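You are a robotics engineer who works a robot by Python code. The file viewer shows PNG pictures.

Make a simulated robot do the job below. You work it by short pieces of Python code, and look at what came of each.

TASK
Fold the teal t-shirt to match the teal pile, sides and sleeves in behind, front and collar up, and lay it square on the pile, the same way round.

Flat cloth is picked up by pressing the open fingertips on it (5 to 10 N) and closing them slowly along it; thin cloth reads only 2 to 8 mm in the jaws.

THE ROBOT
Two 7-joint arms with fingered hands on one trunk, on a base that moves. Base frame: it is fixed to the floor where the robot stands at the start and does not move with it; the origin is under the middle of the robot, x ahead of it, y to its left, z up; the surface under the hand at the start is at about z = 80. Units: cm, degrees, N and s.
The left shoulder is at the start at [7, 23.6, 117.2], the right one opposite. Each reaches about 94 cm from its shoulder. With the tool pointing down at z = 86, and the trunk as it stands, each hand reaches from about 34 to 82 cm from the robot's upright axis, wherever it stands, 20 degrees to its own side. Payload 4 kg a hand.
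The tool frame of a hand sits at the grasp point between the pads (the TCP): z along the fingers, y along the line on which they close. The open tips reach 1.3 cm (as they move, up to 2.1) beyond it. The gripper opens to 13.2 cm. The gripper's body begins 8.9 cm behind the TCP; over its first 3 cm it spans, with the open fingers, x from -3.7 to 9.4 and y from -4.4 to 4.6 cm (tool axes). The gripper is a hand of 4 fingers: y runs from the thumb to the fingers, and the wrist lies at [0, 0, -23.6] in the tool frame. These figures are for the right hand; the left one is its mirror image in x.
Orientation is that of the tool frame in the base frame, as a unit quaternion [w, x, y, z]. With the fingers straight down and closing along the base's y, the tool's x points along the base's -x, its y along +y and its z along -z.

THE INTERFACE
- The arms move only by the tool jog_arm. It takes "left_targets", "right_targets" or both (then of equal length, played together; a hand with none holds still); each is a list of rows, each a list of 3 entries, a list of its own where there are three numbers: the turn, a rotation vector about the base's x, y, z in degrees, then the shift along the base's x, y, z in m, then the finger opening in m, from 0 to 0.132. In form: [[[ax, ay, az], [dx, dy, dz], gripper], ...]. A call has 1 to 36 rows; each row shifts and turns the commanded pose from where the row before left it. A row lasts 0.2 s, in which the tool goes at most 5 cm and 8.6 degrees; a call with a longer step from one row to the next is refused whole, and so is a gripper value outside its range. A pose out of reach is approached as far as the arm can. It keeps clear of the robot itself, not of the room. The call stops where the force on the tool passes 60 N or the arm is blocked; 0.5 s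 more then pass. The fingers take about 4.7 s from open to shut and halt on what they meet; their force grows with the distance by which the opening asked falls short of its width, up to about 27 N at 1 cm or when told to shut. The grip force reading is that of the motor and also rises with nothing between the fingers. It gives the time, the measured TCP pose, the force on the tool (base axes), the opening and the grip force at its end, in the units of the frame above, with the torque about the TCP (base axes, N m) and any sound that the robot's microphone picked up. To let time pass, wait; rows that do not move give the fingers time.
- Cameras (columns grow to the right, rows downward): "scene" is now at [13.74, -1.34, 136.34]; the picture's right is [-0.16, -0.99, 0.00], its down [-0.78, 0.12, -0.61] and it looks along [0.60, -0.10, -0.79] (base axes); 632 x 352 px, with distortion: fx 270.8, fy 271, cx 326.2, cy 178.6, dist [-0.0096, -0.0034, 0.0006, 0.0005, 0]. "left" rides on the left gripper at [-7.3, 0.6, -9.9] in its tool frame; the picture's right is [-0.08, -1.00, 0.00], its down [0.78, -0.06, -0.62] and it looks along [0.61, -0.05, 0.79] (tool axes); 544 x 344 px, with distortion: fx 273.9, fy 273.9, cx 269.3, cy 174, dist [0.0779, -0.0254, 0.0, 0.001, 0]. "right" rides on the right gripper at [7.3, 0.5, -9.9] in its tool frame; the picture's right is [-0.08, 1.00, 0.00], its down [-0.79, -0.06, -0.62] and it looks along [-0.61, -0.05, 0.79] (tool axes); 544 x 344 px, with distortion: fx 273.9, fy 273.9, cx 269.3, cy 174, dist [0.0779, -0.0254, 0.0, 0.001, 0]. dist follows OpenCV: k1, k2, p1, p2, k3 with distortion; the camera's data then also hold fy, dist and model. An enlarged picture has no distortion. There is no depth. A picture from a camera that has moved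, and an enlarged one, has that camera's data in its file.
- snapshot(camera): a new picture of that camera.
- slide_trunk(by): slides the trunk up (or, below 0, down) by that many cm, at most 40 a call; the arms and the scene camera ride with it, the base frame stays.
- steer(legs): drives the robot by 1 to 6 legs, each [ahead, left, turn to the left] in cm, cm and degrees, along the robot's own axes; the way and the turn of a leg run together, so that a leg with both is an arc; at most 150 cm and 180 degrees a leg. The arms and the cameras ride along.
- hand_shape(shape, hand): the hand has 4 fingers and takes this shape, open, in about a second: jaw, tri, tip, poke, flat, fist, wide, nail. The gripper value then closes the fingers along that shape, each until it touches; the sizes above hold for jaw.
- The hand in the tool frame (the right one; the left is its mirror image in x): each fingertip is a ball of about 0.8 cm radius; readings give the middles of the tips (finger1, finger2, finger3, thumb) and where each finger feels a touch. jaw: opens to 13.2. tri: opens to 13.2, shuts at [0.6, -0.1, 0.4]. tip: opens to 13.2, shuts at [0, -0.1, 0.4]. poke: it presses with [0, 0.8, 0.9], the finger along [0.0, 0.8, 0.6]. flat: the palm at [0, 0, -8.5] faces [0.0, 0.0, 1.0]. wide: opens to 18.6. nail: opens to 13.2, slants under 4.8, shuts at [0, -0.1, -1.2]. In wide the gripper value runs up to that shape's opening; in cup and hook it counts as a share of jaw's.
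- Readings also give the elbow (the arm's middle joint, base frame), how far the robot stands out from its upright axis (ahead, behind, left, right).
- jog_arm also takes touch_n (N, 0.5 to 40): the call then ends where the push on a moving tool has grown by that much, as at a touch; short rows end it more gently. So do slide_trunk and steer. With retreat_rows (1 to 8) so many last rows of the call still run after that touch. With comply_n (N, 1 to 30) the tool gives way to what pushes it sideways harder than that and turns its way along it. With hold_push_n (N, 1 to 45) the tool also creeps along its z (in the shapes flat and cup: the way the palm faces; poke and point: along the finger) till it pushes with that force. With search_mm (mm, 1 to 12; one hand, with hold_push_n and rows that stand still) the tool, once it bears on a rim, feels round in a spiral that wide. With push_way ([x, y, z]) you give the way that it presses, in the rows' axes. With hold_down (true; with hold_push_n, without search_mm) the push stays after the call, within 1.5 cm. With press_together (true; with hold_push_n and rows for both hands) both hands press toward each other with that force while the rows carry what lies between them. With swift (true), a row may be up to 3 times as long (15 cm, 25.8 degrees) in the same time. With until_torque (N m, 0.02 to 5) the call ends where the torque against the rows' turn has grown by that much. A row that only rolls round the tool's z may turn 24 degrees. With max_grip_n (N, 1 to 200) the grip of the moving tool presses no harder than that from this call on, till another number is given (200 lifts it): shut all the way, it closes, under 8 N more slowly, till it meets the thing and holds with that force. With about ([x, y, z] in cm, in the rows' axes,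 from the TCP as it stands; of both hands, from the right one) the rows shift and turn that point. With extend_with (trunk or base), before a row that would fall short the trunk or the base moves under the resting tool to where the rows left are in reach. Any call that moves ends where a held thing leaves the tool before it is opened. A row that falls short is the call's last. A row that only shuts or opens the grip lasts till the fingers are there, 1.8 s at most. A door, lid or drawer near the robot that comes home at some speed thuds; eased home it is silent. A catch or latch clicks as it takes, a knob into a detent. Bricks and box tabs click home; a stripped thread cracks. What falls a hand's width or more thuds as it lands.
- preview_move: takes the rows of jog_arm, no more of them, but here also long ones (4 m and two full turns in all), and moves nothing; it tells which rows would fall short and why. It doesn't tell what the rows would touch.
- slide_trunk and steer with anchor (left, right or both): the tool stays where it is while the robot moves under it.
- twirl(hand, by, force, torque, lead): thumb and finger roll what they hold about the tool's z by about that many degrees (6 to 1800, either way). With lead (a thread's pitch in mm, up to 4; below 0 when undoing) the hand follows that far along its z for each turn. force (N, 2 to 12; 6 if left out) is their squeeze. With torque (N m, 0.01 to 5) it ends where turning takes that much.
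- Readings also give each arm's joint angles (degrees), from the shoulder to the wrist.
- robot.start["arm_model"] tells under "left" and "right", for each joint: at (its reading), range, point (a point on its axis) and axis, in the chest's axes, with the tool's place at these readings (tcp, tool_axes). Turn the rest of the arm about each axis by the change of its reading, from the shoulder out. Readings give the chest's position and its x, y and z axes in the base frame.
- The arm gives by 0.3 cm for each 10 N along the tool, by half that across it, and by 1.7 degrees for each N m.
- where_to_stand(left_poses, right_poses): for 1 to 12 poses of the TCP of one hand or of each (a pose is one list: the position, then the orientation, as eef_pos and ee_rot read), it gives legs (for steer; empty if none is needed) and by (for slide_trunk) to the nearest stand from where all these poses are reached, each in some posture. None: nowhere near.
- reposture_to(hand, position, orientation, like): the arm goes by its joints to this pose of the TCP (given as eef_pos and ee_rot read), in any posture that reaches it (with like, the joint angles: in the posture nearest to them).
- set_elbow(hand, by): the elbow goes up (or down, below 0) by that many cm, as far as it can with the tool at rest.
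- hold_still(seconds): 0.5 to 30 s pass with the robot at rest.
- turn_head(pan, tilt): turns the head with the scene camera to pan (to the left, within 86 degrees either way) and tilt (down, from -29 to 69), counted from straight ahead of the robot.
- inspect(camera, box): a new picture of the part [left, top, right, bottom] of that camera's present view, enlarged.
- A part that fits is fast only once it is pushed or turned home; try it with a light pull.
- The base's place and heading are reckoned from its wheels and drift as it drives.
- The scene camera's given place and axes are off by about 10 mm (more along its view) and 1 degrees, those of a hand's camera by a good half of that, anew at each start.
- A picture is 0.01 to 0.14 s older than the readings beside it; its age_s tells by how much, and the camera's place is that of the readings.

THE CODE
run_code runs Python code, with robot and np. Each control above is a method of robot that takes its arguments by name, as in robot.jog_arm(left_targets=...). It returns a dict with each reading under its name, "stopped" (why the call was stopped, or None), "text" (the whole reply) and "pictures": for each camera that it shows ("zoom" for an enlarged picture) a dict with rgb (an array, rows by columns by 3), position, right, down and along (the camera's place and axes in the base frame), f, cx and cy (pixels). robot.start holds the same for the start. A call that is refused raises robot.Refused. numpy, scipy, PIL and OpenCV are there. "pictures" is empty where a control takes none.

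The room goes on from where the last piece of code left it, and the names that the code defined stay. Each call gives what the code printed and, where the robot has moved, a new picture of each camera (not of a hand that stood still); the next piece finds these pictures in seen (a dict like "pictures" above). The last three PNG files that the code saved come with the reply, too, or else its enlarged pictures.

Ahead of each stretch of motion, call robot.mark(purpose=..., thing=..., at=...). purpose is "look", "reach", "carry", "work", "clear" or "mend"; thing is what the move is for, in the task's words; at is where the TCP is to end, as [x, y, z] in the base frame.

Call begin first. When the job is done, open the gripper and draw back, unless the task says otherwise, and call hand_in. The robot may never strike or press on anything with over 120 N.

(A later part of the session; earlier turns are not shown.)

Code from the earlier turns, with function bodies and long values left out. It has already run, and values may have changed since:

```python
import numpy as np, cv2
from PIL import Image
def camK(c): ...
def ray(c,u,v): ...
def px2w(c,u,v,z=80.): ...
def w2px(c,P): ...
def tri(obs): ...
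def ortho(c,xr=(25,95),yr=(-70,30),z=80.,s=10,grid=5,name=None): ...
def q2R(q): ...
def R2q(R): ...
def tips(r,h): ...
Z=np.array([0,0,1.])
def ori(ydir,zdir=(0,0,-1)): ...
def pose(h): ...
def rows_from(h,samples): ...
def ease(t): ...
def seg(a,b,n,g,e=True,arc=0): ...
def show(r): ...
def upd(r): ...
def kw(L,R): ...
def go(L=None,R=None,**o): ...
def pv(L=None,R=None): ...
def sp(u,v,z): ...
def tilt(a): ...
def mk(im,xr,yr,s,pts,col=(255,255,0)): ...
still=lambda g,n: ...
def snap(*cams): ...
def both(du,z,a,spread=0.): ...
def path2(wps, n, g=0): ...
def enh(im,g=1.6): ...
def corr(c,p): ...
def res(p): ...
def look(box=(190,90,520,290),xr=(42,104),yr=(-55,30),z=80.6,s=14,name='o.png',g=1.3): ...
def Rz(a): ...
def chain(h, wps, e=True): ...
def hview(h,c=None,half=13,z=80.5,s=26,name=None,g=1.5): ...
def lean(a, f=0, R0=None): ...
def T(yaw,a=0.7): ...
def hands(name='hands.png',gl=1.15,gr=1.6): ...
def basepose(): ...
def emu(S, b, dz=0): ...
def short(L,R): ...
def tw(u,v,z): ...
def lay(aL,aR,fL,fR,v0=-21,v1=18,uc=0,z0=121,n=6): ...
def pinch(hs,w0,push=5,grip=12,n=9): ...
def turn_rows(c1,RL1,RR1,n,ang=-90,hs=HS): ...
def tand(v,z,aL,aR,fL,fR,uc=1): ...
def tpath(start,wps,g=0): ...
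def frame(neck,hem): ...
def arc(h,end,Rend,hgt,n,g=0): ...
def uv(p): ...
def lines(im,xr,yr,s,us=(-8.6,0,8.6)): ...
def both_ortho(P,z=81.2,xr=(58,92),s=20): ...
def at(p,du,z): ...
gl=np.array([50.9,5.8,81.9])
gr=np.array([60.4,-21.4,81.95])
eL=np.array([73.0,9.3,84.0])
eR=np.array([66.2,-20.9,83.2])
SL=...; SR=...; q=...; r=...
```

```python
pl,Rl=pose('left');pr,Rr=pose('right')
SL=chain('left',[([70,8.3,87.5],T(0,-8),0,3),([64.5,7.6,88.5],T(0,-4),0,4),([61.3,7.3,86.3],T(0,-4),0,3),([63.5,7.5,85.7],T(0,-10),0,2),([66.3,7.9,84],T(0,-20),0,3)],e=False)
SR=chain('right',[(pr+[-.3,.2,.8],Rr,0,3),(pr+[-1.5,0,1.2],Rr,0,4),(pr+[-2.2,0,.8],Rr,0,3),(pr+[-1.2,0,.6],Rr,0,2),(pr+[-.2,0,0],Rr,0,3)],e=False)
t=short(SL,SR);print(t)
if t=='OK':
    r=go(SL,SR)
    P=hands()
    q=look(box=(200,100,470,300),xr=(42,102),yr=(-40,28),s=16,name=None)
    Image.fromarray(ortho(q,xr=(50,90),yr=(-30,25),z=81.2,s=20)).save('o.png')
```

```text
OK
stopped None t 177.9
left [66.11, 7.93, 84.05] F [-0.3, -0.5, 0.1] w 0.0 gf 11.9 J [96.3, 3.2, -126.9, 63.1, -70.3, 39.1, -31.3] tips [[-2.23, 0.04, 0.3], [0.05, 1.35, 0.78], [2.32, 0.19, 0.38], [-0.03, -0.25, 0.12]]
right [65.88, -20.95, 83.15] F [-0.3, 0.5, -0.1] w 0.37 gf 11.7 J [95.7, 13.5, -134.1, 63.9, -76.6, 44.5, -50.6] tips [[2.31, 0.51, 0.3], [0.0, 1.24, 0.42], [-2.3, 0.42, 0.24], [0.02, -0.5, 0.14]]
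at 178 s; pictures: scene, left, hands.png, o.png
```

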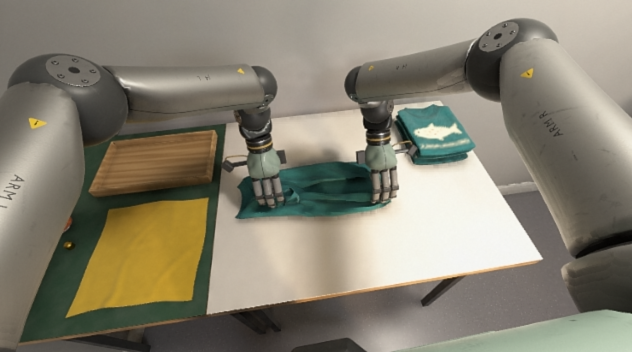

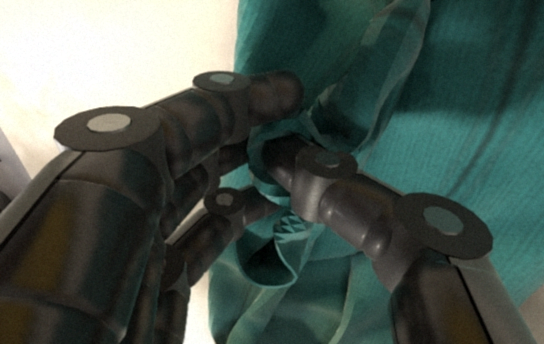

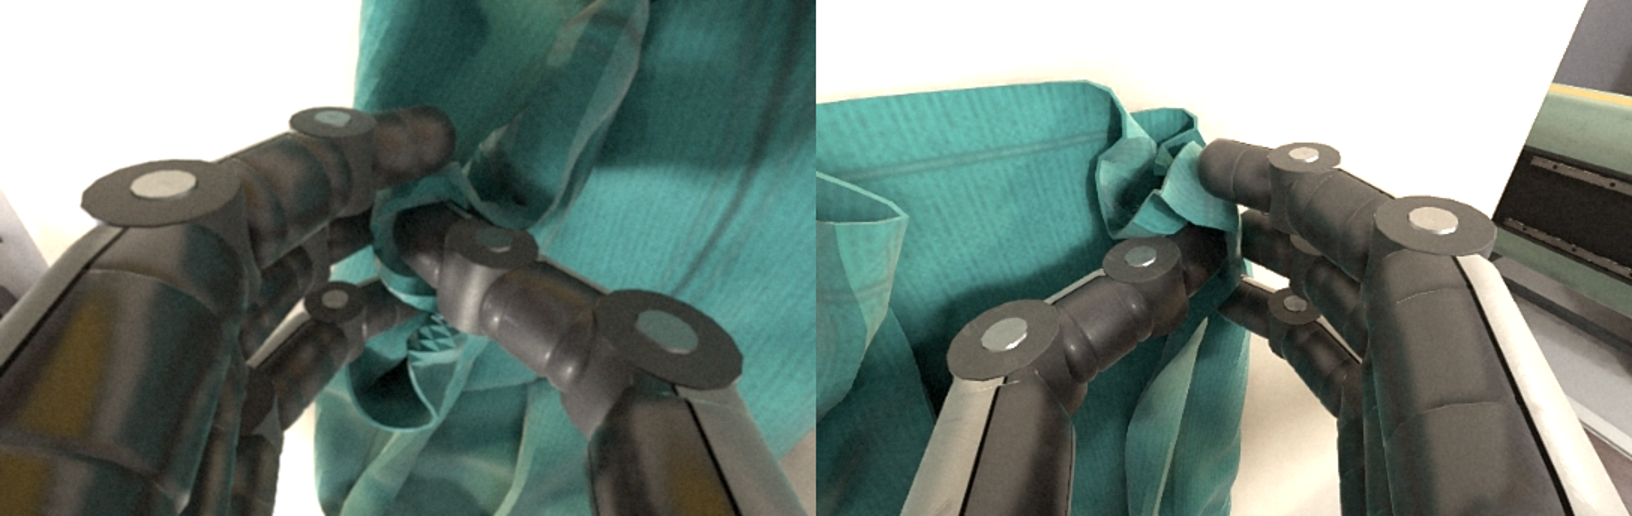

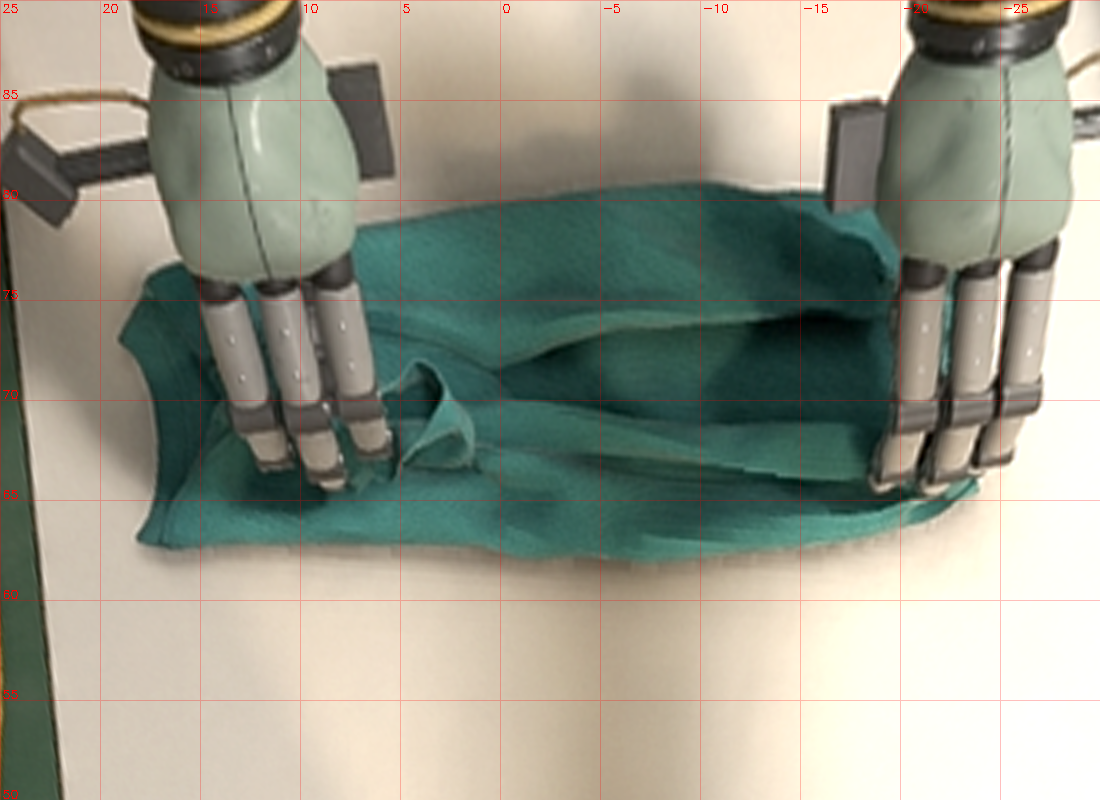

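```python
robot.mark(purpose='mend',thing='teal t-shirt (open the near flap, folded too far at the shoulder)',at=[48.5,6.5,82.3])
SL=arc('left',[48.3,6.8,82.3],T(-4,10),7.5,13);SR=arc('right',[57.8,-21.6,82.3],T(2,10),3,13)
t=short(SL,SR);print(t)
if t=='OK':
    r=go(SL,SR)
    P=hands()
    q=look(box=(200,100,470,300),xr=(42,102),yr=(-40,28),s=16,name=None)
    Image.fromarray(ortho(q,xr=(45,90),yr=(-30,25),z=81.0,s=20)).save('o.png')
```

```text
OK
stopped None t 182.0
left [48.5, 6.67, 82.23] F [0.2, -0.3, -0.6] w 0.0 gf 12.5 J [97.1, 17.3, -121.3, 130.5, -65.5, -22.8, 15.7] tips [[-2.33, -0.07, 0.15], [0.01, 1.37, 0.79], [2.26, 0.0, 0.25], [-0.03, -0.25, 0.12]]
right [57.88, -21.61, 82.23] F [-0.1, -0.3, 0.4] w 0.37 gf 11.3 J [99.9, 44.2, -125.3, 126.7, -59.9, -20.3, -15.3] tips [[2.31, 0.51, 0.3], [0.0, 1.24, 0.42], [-2.3, 0.42, 0.24], [0.02, -0.5, 0.14]]
at 182 s; pictures: scene, right, left, hands.png, o.png
```

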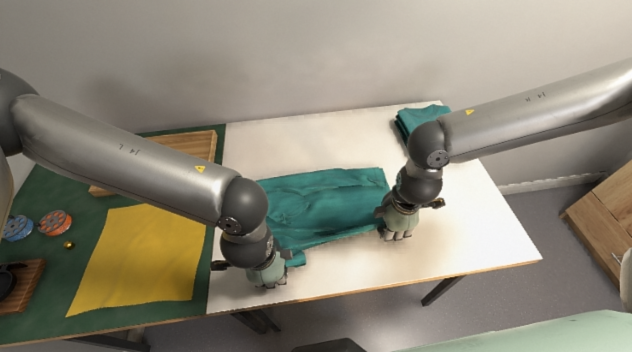

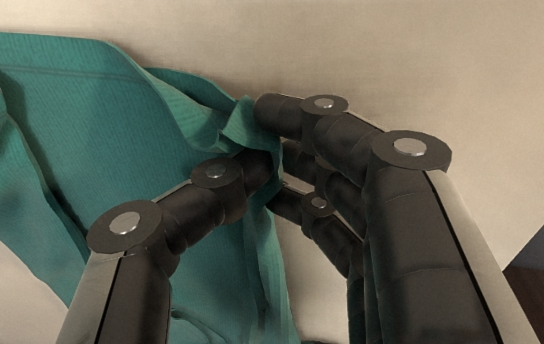

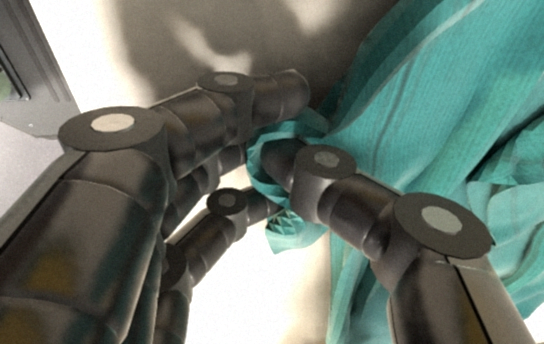

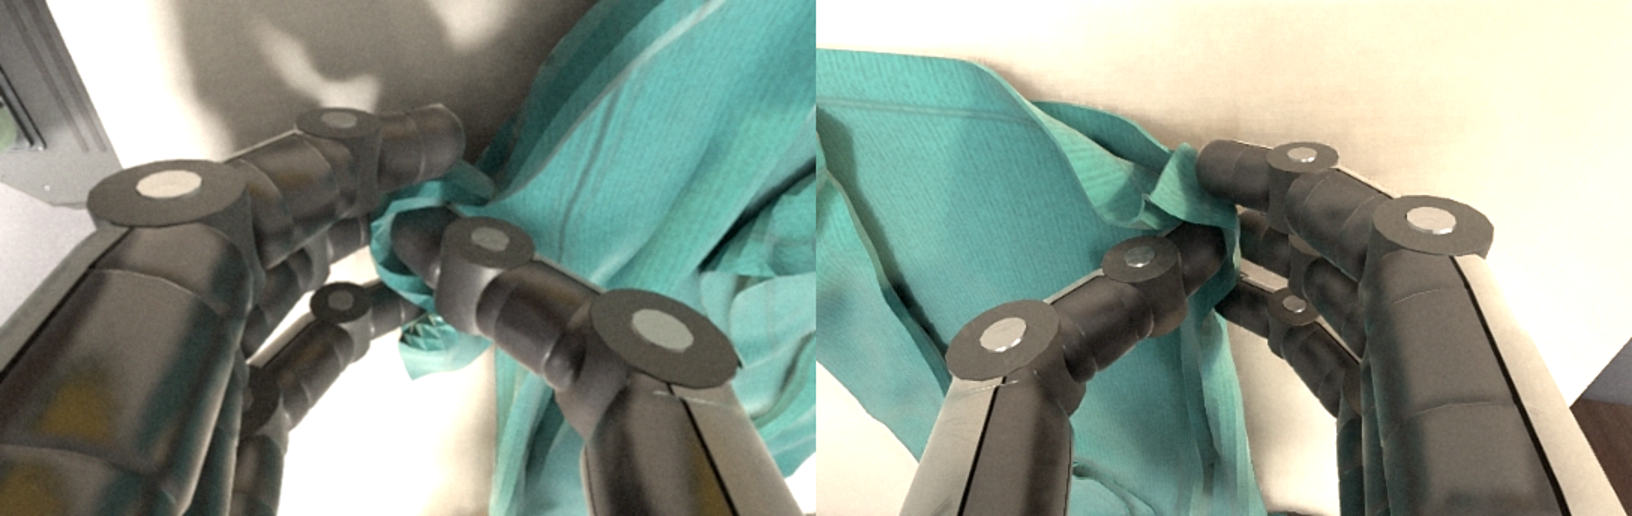

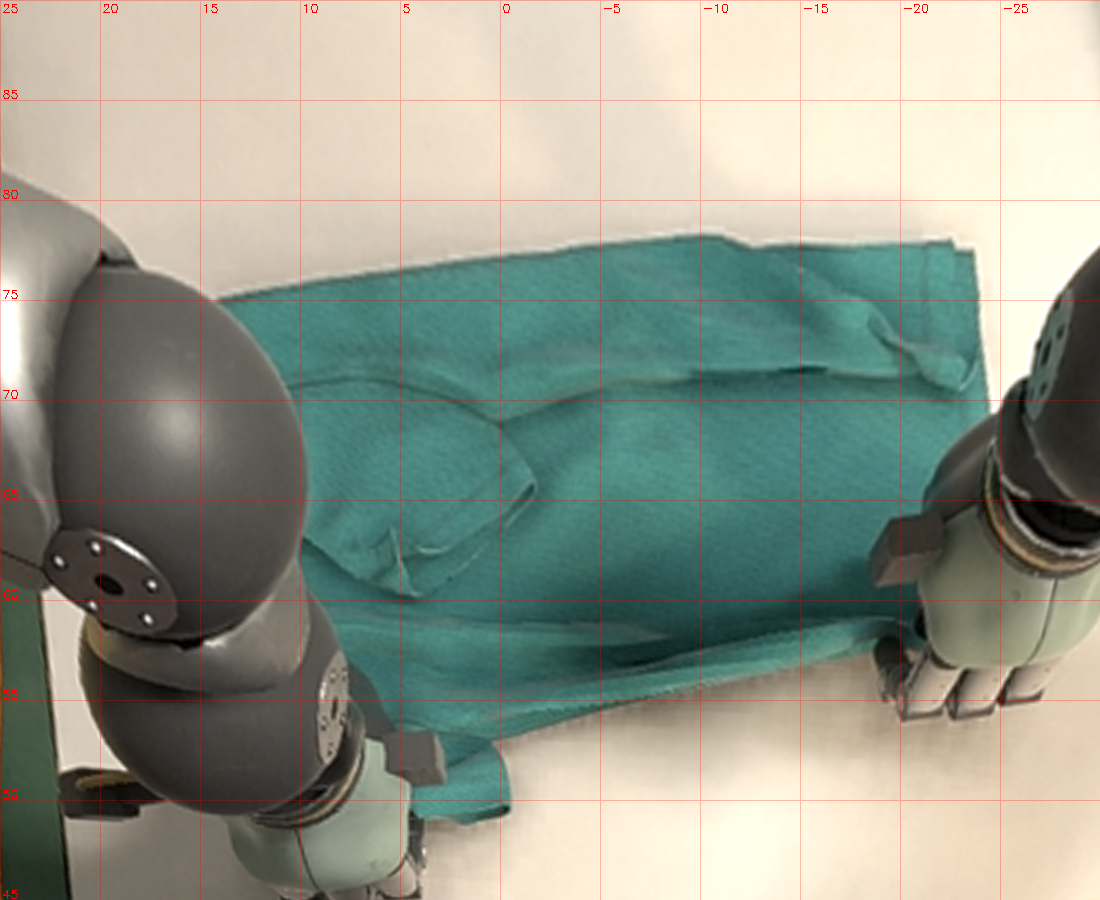

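```python
eL=np.array([64.3,7.6,84.0]);eR=np.array([63.8,-21.0,83.2])
SL=arc('left',eL,T(0,-25),3.2,14);SR=arc('right',eR,T(2,-30),1.8,14)
t=short(SL,SR);print(t)
if t=='OK':
    robot.mark(purpose='work',thing='teal t-shirt (fold the near side and sleeve in)',at=list(map(float,eL)))
    r=go(SL,SR)
    P=hands()
    q=look(box=(200,100,470,300),xr=(42,102),yr=(-40,28),s=16,name=None)
    Image.fromarray(ortho(q,xr=(50,90),yr=(-30,25),z=81.2,s=20)).save('o.png')
```

```text
OK
stopped None t 186.1
left [64.28, 7.66, 84.1] F [-0.3, -0.9, 0.2] w 0.0 gf 12.0 J [95.2, 2.5, -127.0, 61.9, -72.8, 42.5, -33.9] tips [[-2.33, -0.07, 0.15], [0.01, 1.37, 0.79], [2.26, 0.0, 0.25], [-0.03, -0.25, 0.12]]
right [63.92, -21.02, 83.22] F [-0.3, 0.5, -0.3] w 0.34 gf 12.3 J [96.7, 17.2, -131.8, 71.8, -74.8, 40.6, -45.1] tips [[2.31, 0.51, 0.3], [0.01, 1.2, 0.58], [-2.3, 0.42, 0.24], [0.02, -0.5, 0.14]]
at 186 s; pictures: scene, right, left, hands.png, o.png
```

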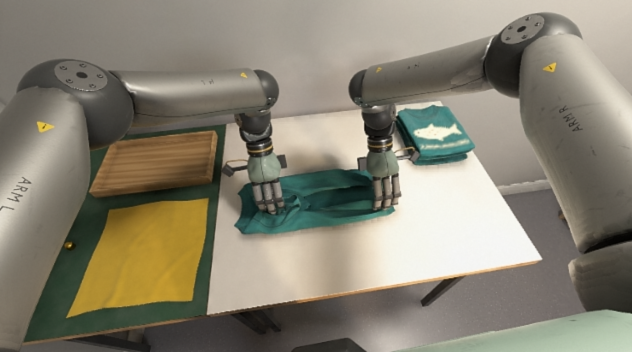

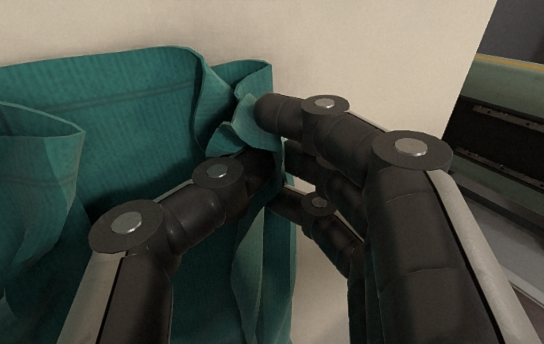

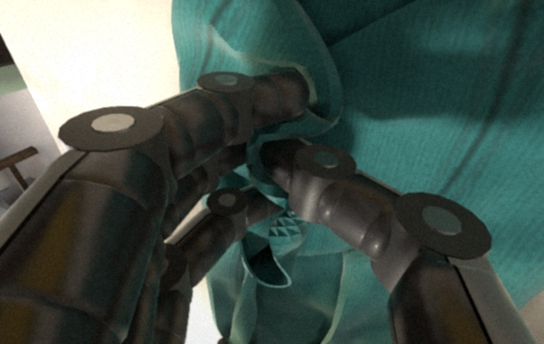

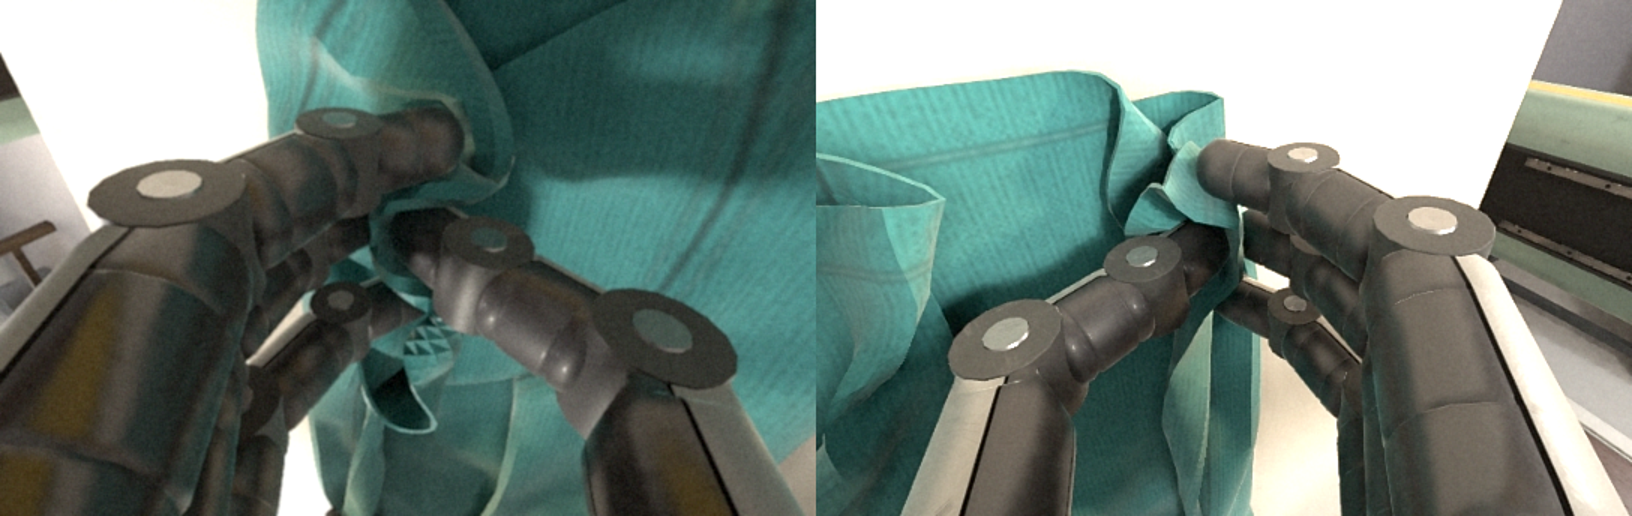

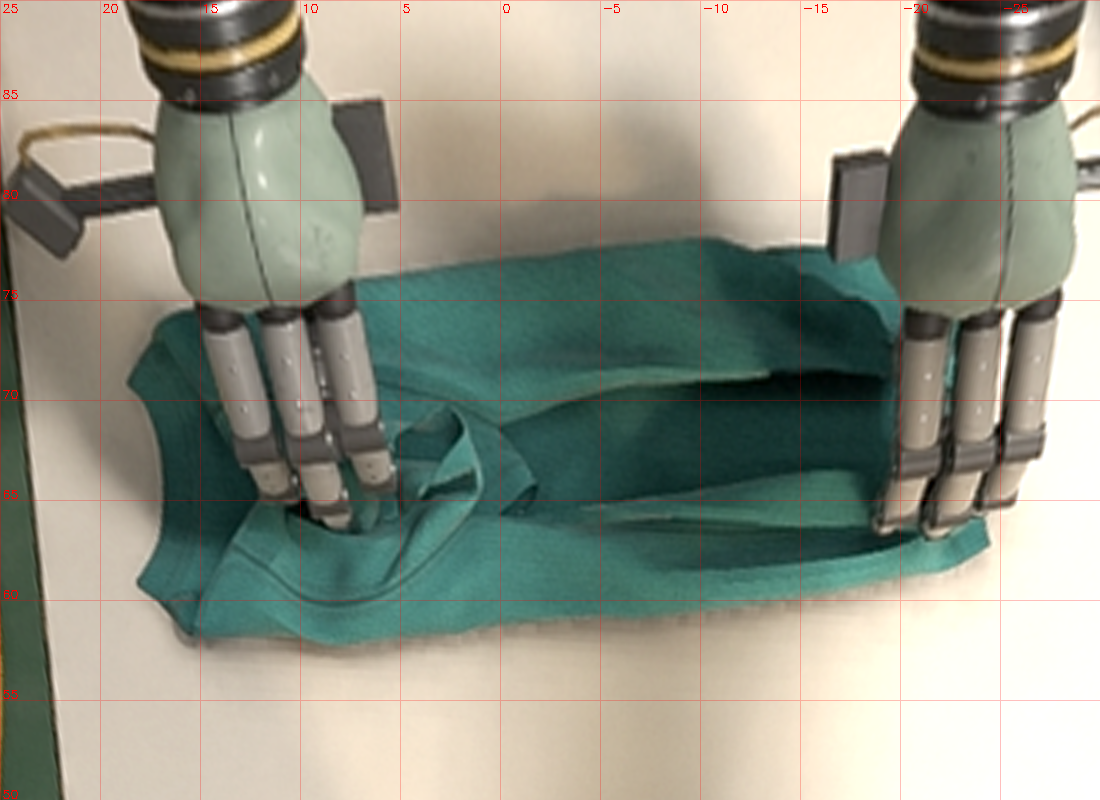

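```python
pl,Rl=pose('left');pr,Rr=pose('right')
SL=chain('left',[(at(pl,1.3,83.9),Rl,0,2),(at(pl,2.3,84.0),T(0,-20),4.5,6),(at(pl,4,84.2),T(0,0),4.5,3),(at(pl,9.5,84.4),T(0,15),4.5,5),(at(pl,10.5,87),T(0,15),4.5,2),(at(pl,11,93),T(0,12),4.5,3)],e=False)
SR=chain('right',[(at(pr,0.9,83.1),Rr,0,2),(at(pr,1.9,83.4),T(2,-22),4.2,6),(at(pr,3.2,83.4),T(2,0),4.2,3),(at(pr,8,83.9),T(2,20),4.2,5),(at(pr,9,87),T(2,20),4.2,2),(at(pr,10,93),T(2,15),4.2,3)],e=False)
t=short(SL,SR);print(t)
if t=='OK':
    robot.mark(purpose='clear',thing='teal t-shirt (let the flap go and smooth its edge)',at=list(map(float,SR[-1][0])))
    r=go(SL,SR)
    P=hands()
    q=look(box=(215,140,425,260),xr=(42,102),yr=(-40,28),s=16,name=None)
    Image.fromarray(ortho(q,xr=(50,90),yr=(-30,25),z=81.2,s=20)).save('o.png')
    Image.fromarray(q['rgb']).resize((1264,702),Image.BICUBIC).save('a.png')
```

```text
OK
stopped None t 191.0
left [74.93, 9.15, 92.97] F [0.5, -0.4, -0.6] w 4.45 gf 0.2 J [107.4, 14.8, -118.2, 85.5, -63.8, 7.0, -18.2] tips [[-2.3, 3.05, 0.51], [0.05, 3.08, 0.5], [2.28, 3.19, 0.48], [-0.04, -3.2, 0.4]]
right [73.75, -19.58, 93.02] F [0.2, -0.5, 0.5] w 4.25 gf 0.3 J [109.4, 38.3, -118.1, 104.7, -63.9, -2.4, -27.6] tips [[2.27, 2.89, 0.44], [-0.06, 2.93, 0.48], [-2.22, 2.89, 0.48], [-0.02, -3.14, 0.36]]
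at 191 s; pictures: scene, right, left, hands.png, o.png, a.png
```

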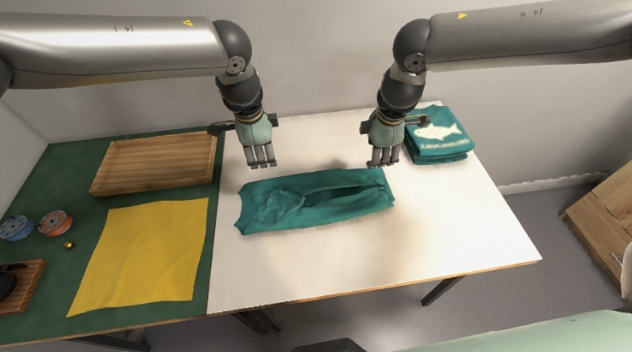

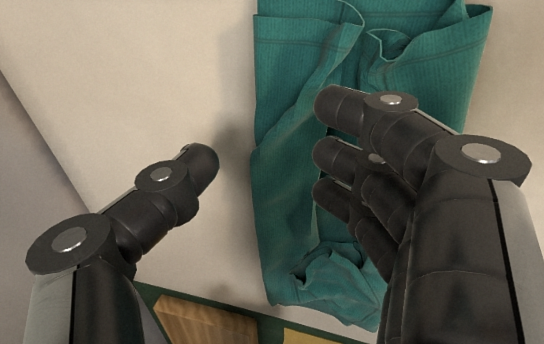

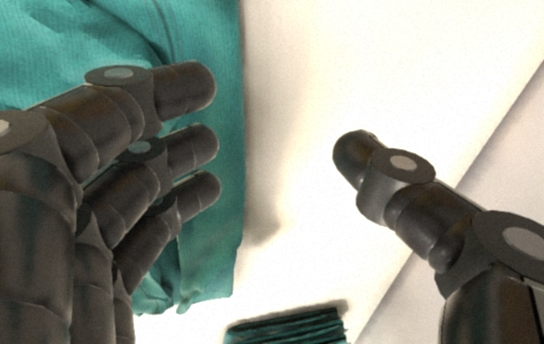

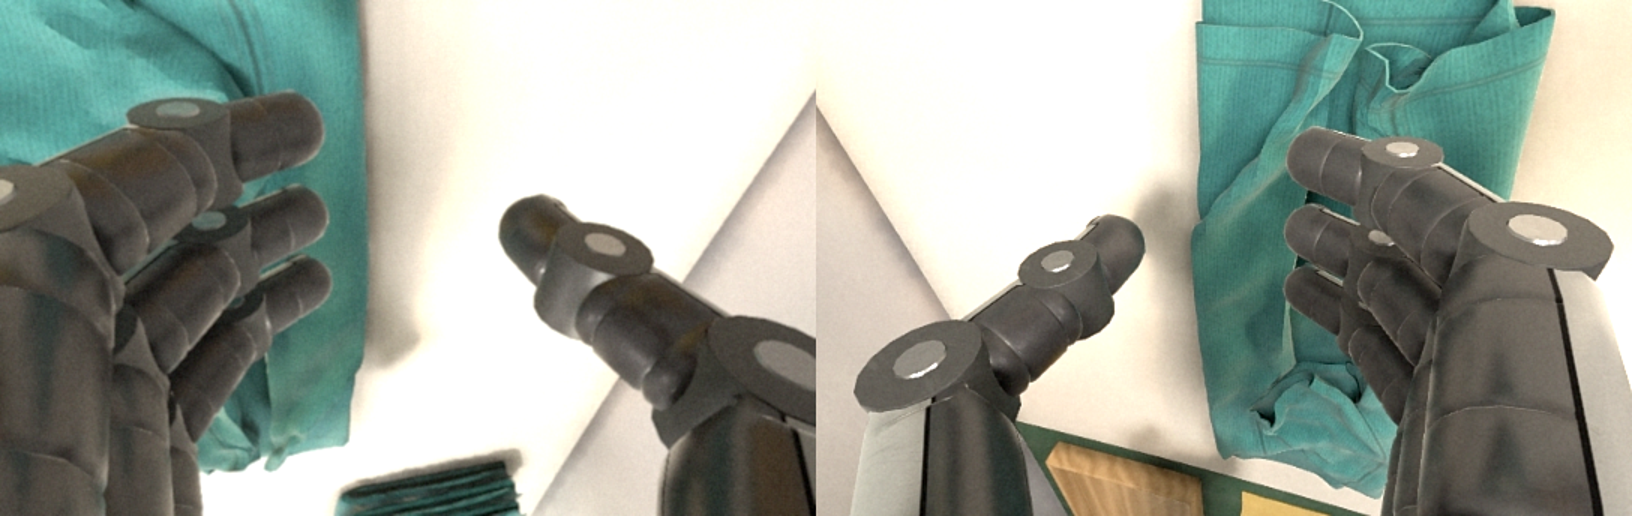

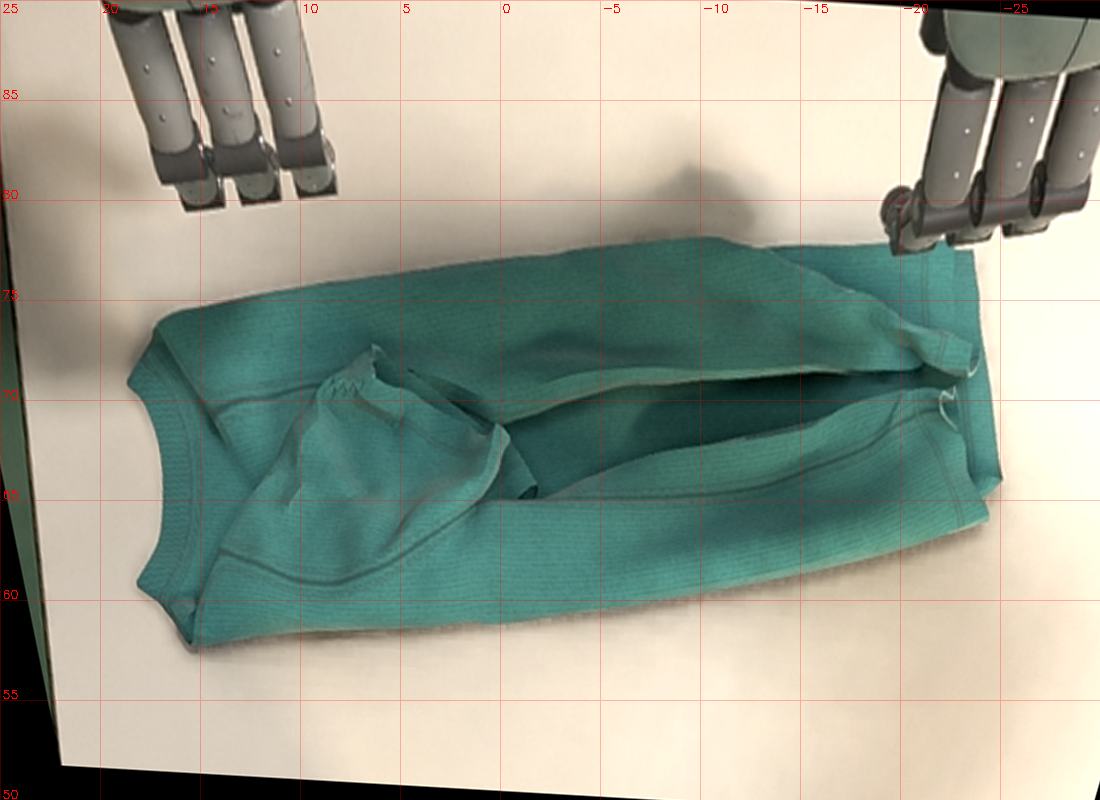

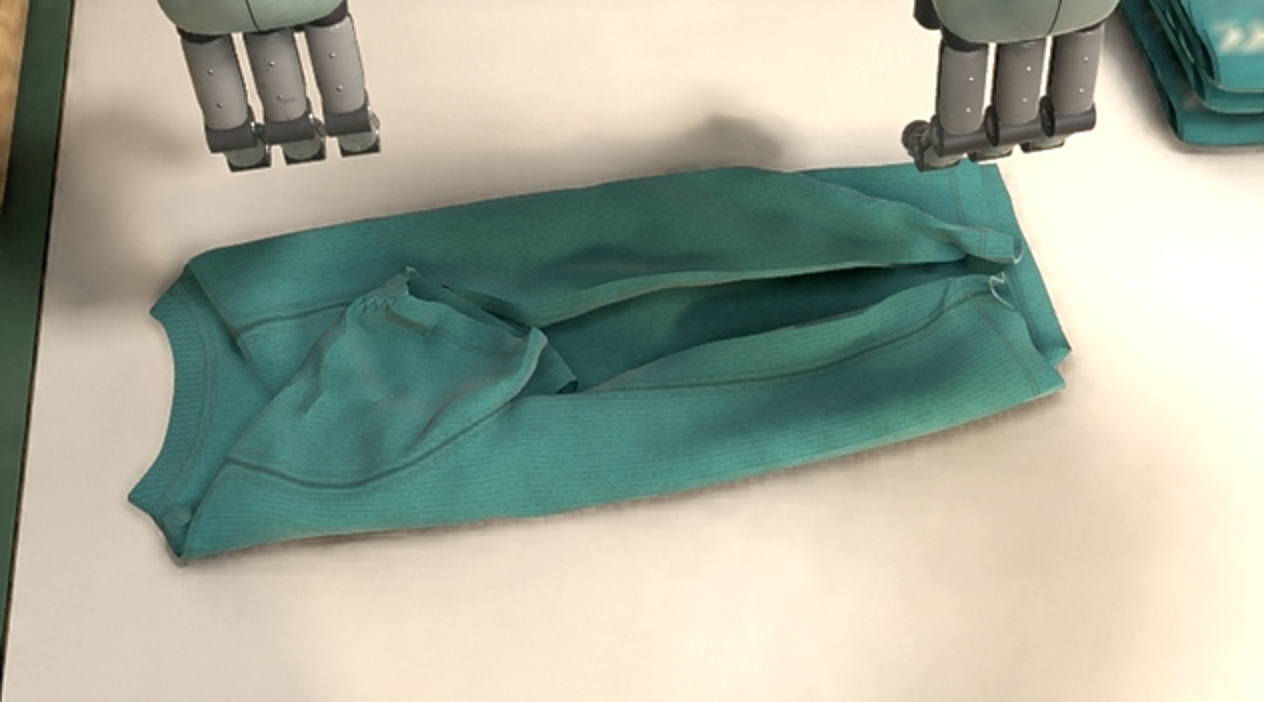

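```python
O,Us,Vs=frame((65.8,18.3),(71.0,-24.4))
print(np.degrees(np.arctan2(Us[1],Us[0])))
park=([76,31,97],T(0,12),4)
for a_ in (35,25,15):
    SR=[([70.8,-22.4,87],lean(0),4),([70.8,-22.4,81.6],lean(0),4),([68.6,-5,96],lean(a_/2),0),([66.4,12,85],lean(a_),0),([65.6,19,85],lean(0),0)]
    print(a_,short([park]*5,SR))
# transfer pick, tandem at the fold edge
for b in [(13.3,-5.1,6),(18,-12,6),(20,-20,6)]:
  for hs,f in((6.2,0),(6.2,5),(6.2,10),(6.7,0)):
    c=np.array([68.4,-4,0.])
    SL=[(c+Us*hs+Z*z,lean(0,-f),4) for z in (92,82)];SR=[(c-Us*hs+Z*z,lean(0,f),4) for z in (92,82)]
    print(b,hs,f,short(emu(SL,b),emu(SR,b)))
```

```text
6.9432829402904455
35 right: row 4, 5 (row 4: joint 2, 5 at its end; short by 12.4 cm and 11.0 degrees
25 right: row 4, 5 (row 4: joint 2, 5 at its end; short by 9.0 cm and 6.0 degrees
15 right: row 4, 5 (row 4: joint 2, 5 at its end; short by 4.2 cm and 2.0 degrees
(13.3, -5.1, 6) 6.2 0 left: row 1 (row 1: the arm would meet the other arm; short by 0.8 cm and 6.0 degrees | right: row 2 (row 2: the arm would meet the other arm; short by 8.1 cm and 0.0 degrees
(13.3, -5.1, 6) 6.2 5 right: row 2 (row 2: the arm would meet the other arm; short by 9.1 cm and 0.0 degrees
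(13.3, -5.1, 6) 6.2 10 left: row 2 (row 2: joint 2, 3 at its end; short by 1.3 cm and 0.0 degrees
(13.3, -5.1, 6) 6.7 0 left: row 1, 2 (row 1: the arm would meet the other arm; short by 0.3 cm and 2.0 degrees | right: row 2 (row 2: the arm would meet the other arm; short by 9.1 cm and 0.0 degrees
(18, -12, 6) 6.2 0 OK
(18, -12, 6) 6.2 5 OK
(18, -12, 6) 6.2 10 OK
(18, -12, 6) 6.7 0 OK
(20, -20, 6) 6.2 0 OK
(20, -20, 6) 6.2 5 OK
(20, -20, 6) 6.2 10 OK
(20, -20, 6) 6.7 0 OK
at 191 s; pictures: scene
```

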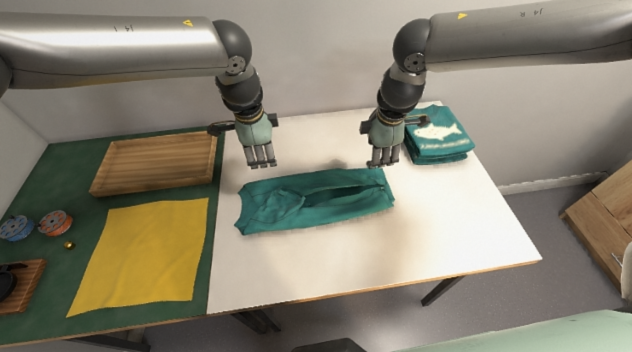

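```python
b=(18,-12,6)
parkR=([64,-41,98],Rz(-40)*tilt(5),4.2)
SL=[([70.8,-22.4,87],lean(0),4),([70.8,-22.4,81.6],lean(0),4),([68.6,-5,96],lean(20),0),([66.4,12,85],lean(40),0),([65.6,19,85],lean(0),0)]
t=short(emu(SL,b),emu([parkR]*5,b));print(t)
if t=='OK':
    robot.mark(purpose='reach',thing='teal t-shirt (middle of the hem)',at=[70.8,-22.4,81.7])
    r=upd(robot.steer(legs=[[4,-7.4,0]]));print(r['robot x, y, heading'])
    SL=chain('left',[([73,-14,93],Rz(25)*lean(0),4.2,9),([70.8,-22.3,87],lean(0),4.2,5)],e=False)
    SR=chain('right',[(parkR[0],parkR[1],4.2,14)])
    t=short(SL,SR);print(t)
    if t=='OK':
        r=go(SL,SR)
        hview('left',g=1.1,z=81.2,name='h.png')
```

```text
OK
[17.87, -11.88, 6.1]
OK
stopped None t 196.0
left [70.87, -22.26, 87.01] F [0.4, 0.0, -0.8] w 4.28 gf 0.0 J [101.1, -20.8, -121.2, 62.7, -62.4, 24.7, -92.9] tips [[-2.34, 2.91, 0.54], [0.03, 2.99, 0.43], [2.38, 2.98, 0.48], [-0.01, -2.97, 0.32]]
right [64.04, -40.87, 97.99] F [0.1, -0.1, 0.1] w 4.25 gf 0.0 J [128.6, 61.9, -126.1, 128.1, -79.7, 7.5, 11.3] tips [[2.27, 2.89, 0.44], [-0.06, 2.93, 0.48], [-2.22, 2.89, 0.48], [-0.02, -3.14, 0.36]]
at 196 s; pictures: scene, right, left, h.png
```

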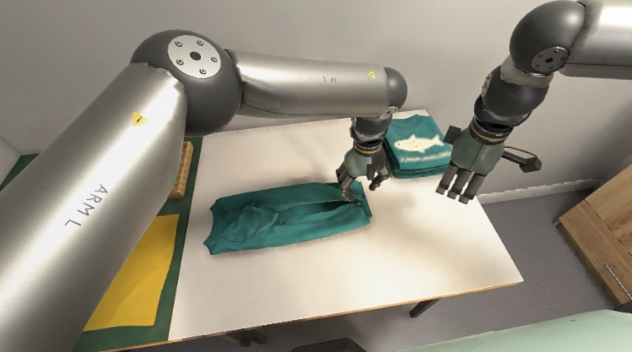

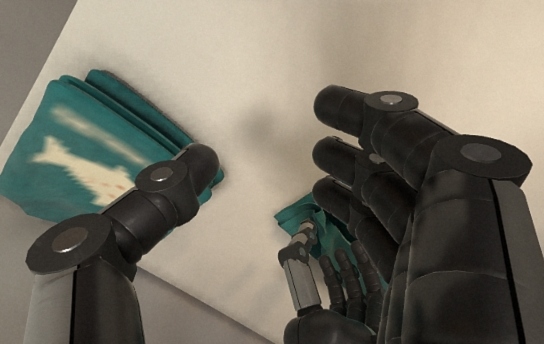

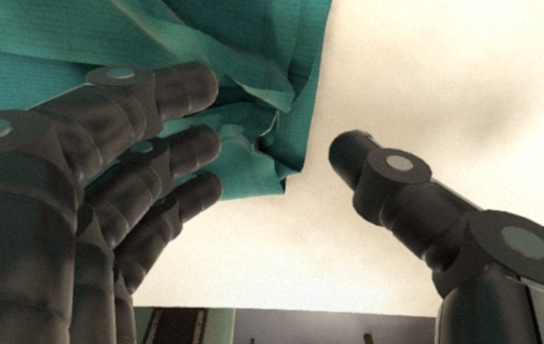

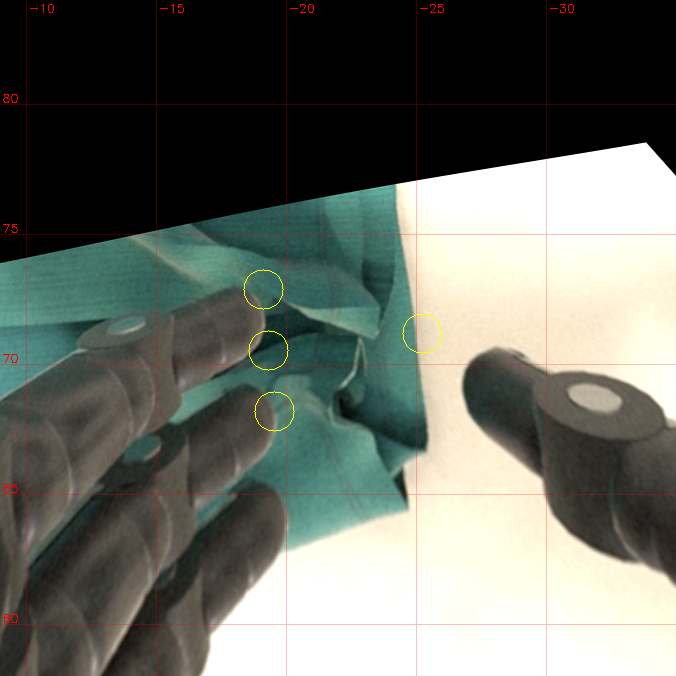

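```python
r=go(chain('left',[([70.9,-22.7,82.1],lean(0.5),5.0,4)]),None)
r=pinch(['left'],5.0,n=13)
P=hands()
q1=robot.inspect(camera='scene',box=[300,160,410,240])['pictures']['zoom']
Image.fromarray(enh(q1['rgb'],1.5)).resize((1264,702),Image.BICUBIC).save('a.png')
q=look(box=(190,140,410,270),name=None)
Image.fromarray(ortho(q,xr=(50,90),yr=(-30,25),z=81.2,s=20)).save('o.png')
```

```text
stopped None t 197.3
left [70.87, -22.64, 82.06] F [0.6, -0.2, 1.3] w 4.96 gf 0.1 J [93.6, -21.8, -122.0, 57.6, -61.7, 19.9, -95.6] tips [[-2.34, 3.27, 0.61], [0.02, 3.32, 0.46], [2.42, 3.3, 0.48], [-0.02, -3.38, 0.32]]
right [64.02, -40.9, 98.0] F [-0.1, 0.0, 0.4] w 4.25 gf 0.0 J [128.6, 62.0, -126.1, 128.1, -79.7, 7.5, 11.2] tips [[2.27, 2.89, 0.44], [-0.06, 2.93, 0.48], [-2.22, 2.89, 0.48], [-0.02, -3.14, 0.36]]
[([70.87, -22.74, 81.97], [0.7, 0.7, 4.5], [0.18, 0.11, 0.01])]
stopped None t 203.5
left [70.87, -22.7, 81.64] F [0.8, 0.6, 6.9] w 0.58 gf 11.7 J [93.0, -22.0, -122.4, 57.1, -61.5, 19.6, -95.6] tips [[-2.36, 0.94, 0.29], [0.04, 1.33, 0.48], [2.27, 0.74, 0.31], [-0.06, -0.47, 0.08]]
right [64.0, -40.94, 97.98] F [0.1, 0.0, 0.2] w 4.25 gf 0.0 J [128.5, 62.0, -126.2, 128.0, -79.7, 7.5, 11.1] tips [[2.27, 2.89, 0.44], [-0.06, 2.93, 0.48], [-2.22, 2.89, 0.48], [-0.02, -3.14, 0.36]]
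at 204 s; pictures: scene, left, hands.png, a.png, o.png
```

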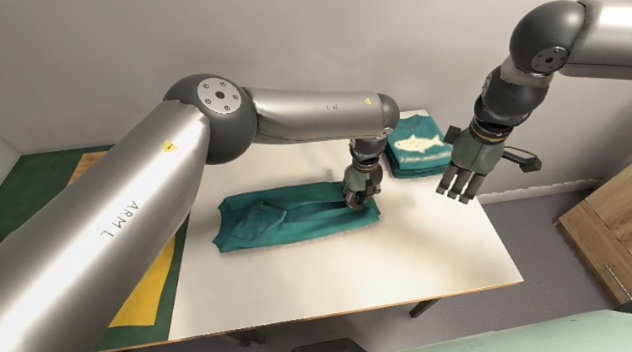

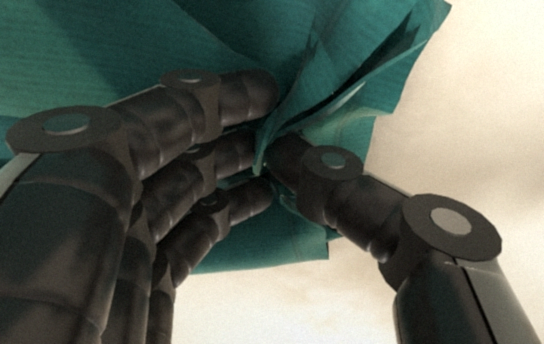

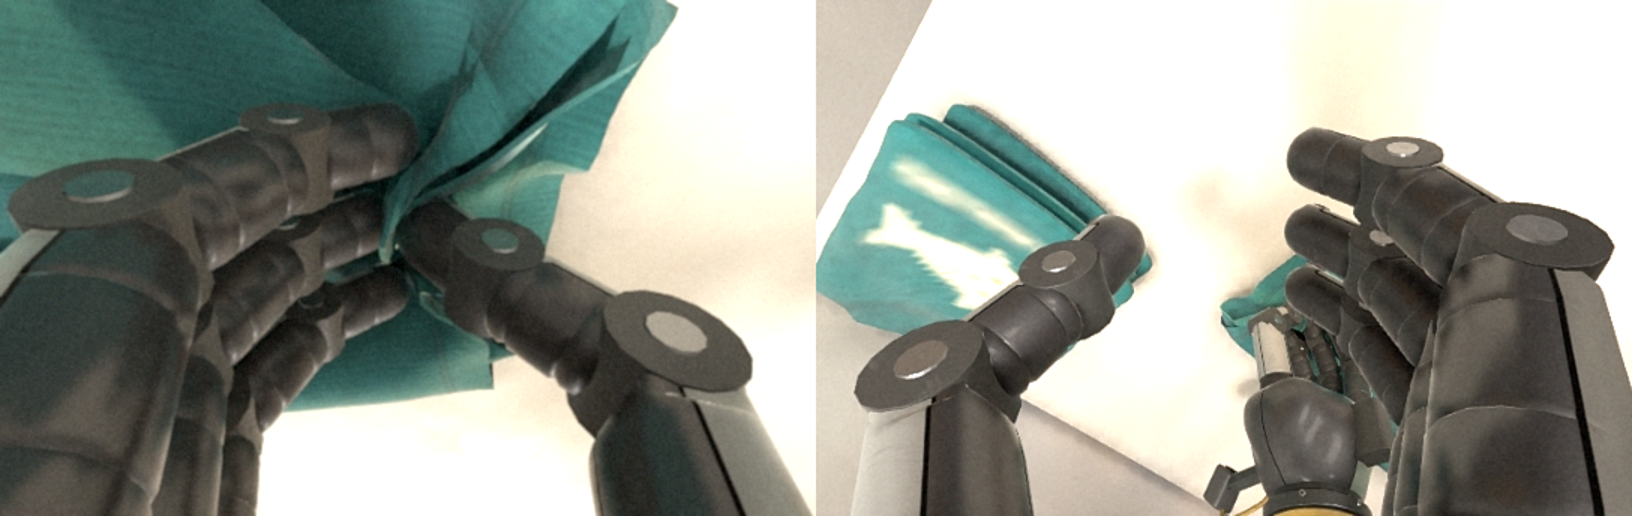

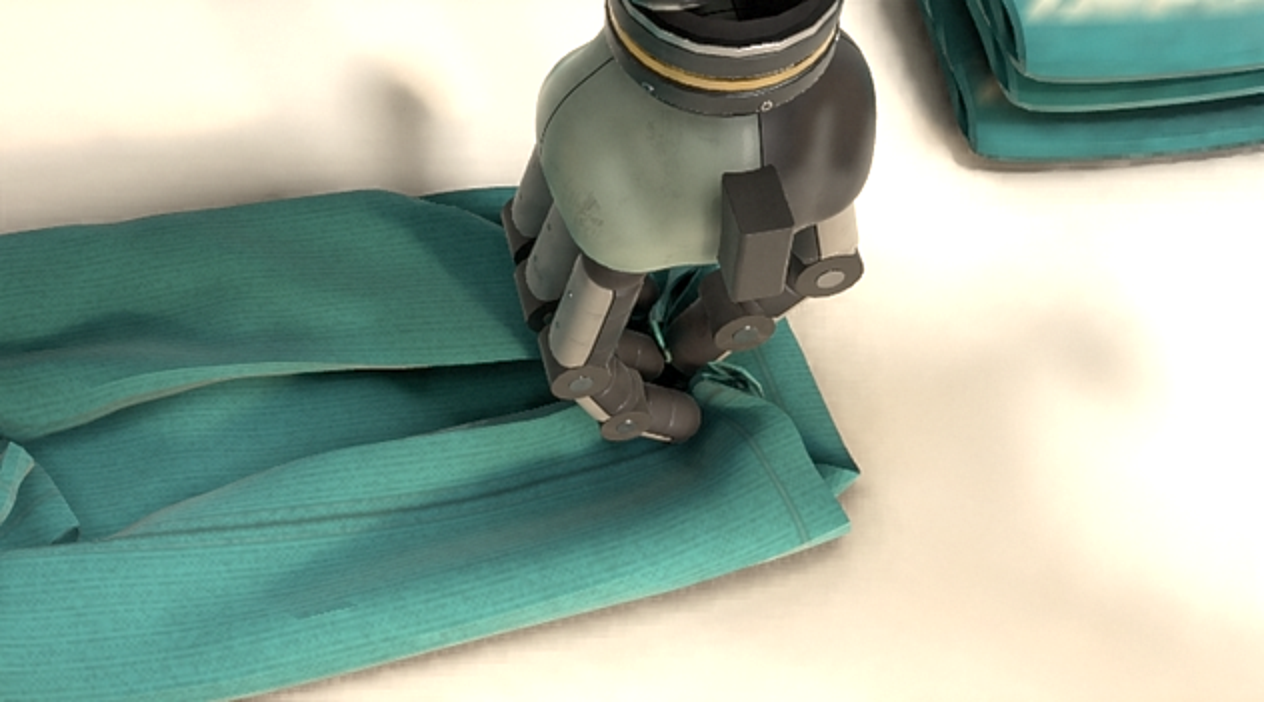

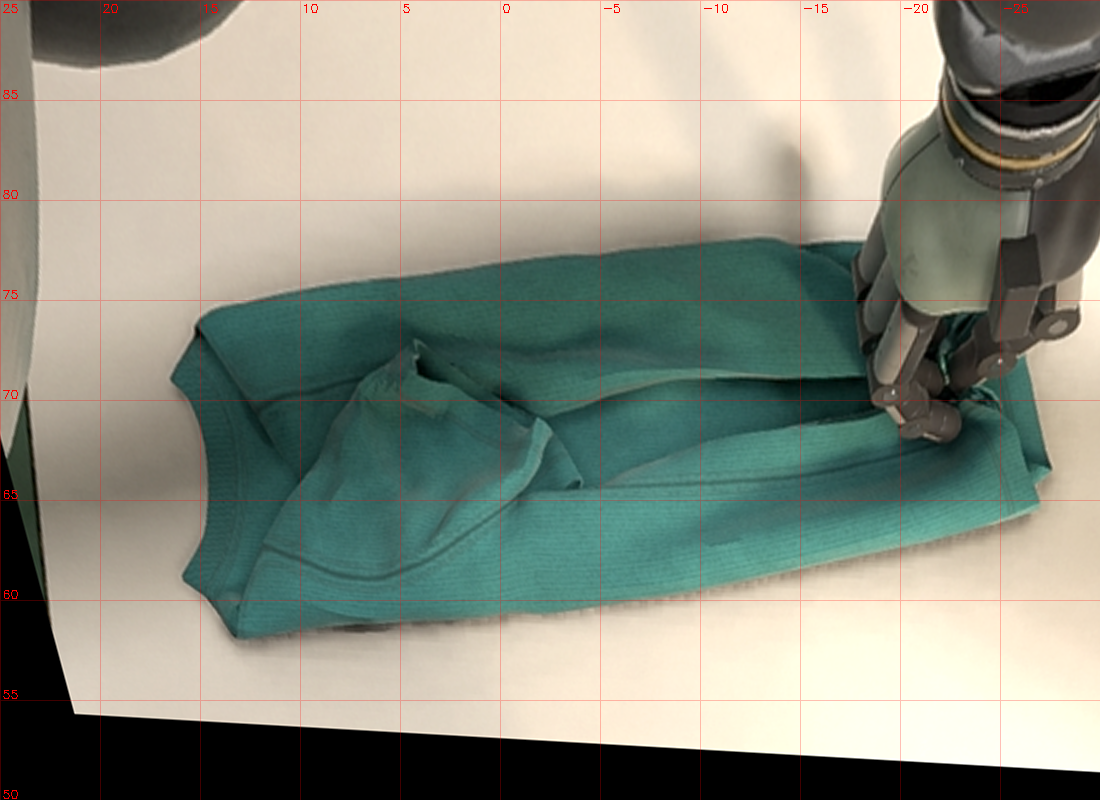

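```python
robot.mark(purpose='mend',thing='teal t-shirt (pinch the hem again with all layers)',at=[71.1,-24.7,81.7])
pl,Rl=pose('left')
SL=chain('left',[(pl+[0,0,1.0],lean(0),5,3),(pl+[0.1,-1.5,2.2],lean(-3),5,5),([71.1,-24.8,83.5],lean(-6),5,2),([71.1,-24.8,82.0],lean(-6),5,2)],e=False)
r=go(SL,None)
r=upd(robot.jog_arm(left_targets=still(5,4),hold_push_n=7));print(r['left_eef_pos'],r['left_force'],r['left_moment'])
hview('left',g=1.1,z=80.6,name='h.png')
q1=robot.inspect(camera='scene',box=[300,160,410,240])['pictures']['zoom']
Image.fromarray(enh(q1['rgb'],1.5)).resize((1264,702),Image.BICUBIC).save('a.png')
```

```text
stopped None t 205.9
left [70.94, -23.25, 82.85] F [0.4, 0.0, -0.6] w 5.07 gf 0.0 J [80.4, -23.1, -95.4, 41.2, -83.3, -5.4, -115.7] tips [[-2.32, 3.37, 0.51], [0.0, 3.27, 0.59], [2.35, 3.36, 0.57], [0.0, -3.38, 0.37]]
right [63.98, -40.97, 97.97] F [0.2, 0.0, 0.3] w 4.25 gf 0.0 J [128.7, 62.0, -126.1, 128.2, -79.8, 7.6, 11.2] tips [[2.27, 2.89, 0.44], [-0.06, 2.93, 0.48], [-2.22, 2.89, 0.48], [-0.02, -3.14, 0.36]]
[70.89, -23.16, 81.89] [0.3, -0.3, 1.1] [0.06, 0.0, -0.01]
at 207 s; pictures: scene, left, h.png, a.png
```

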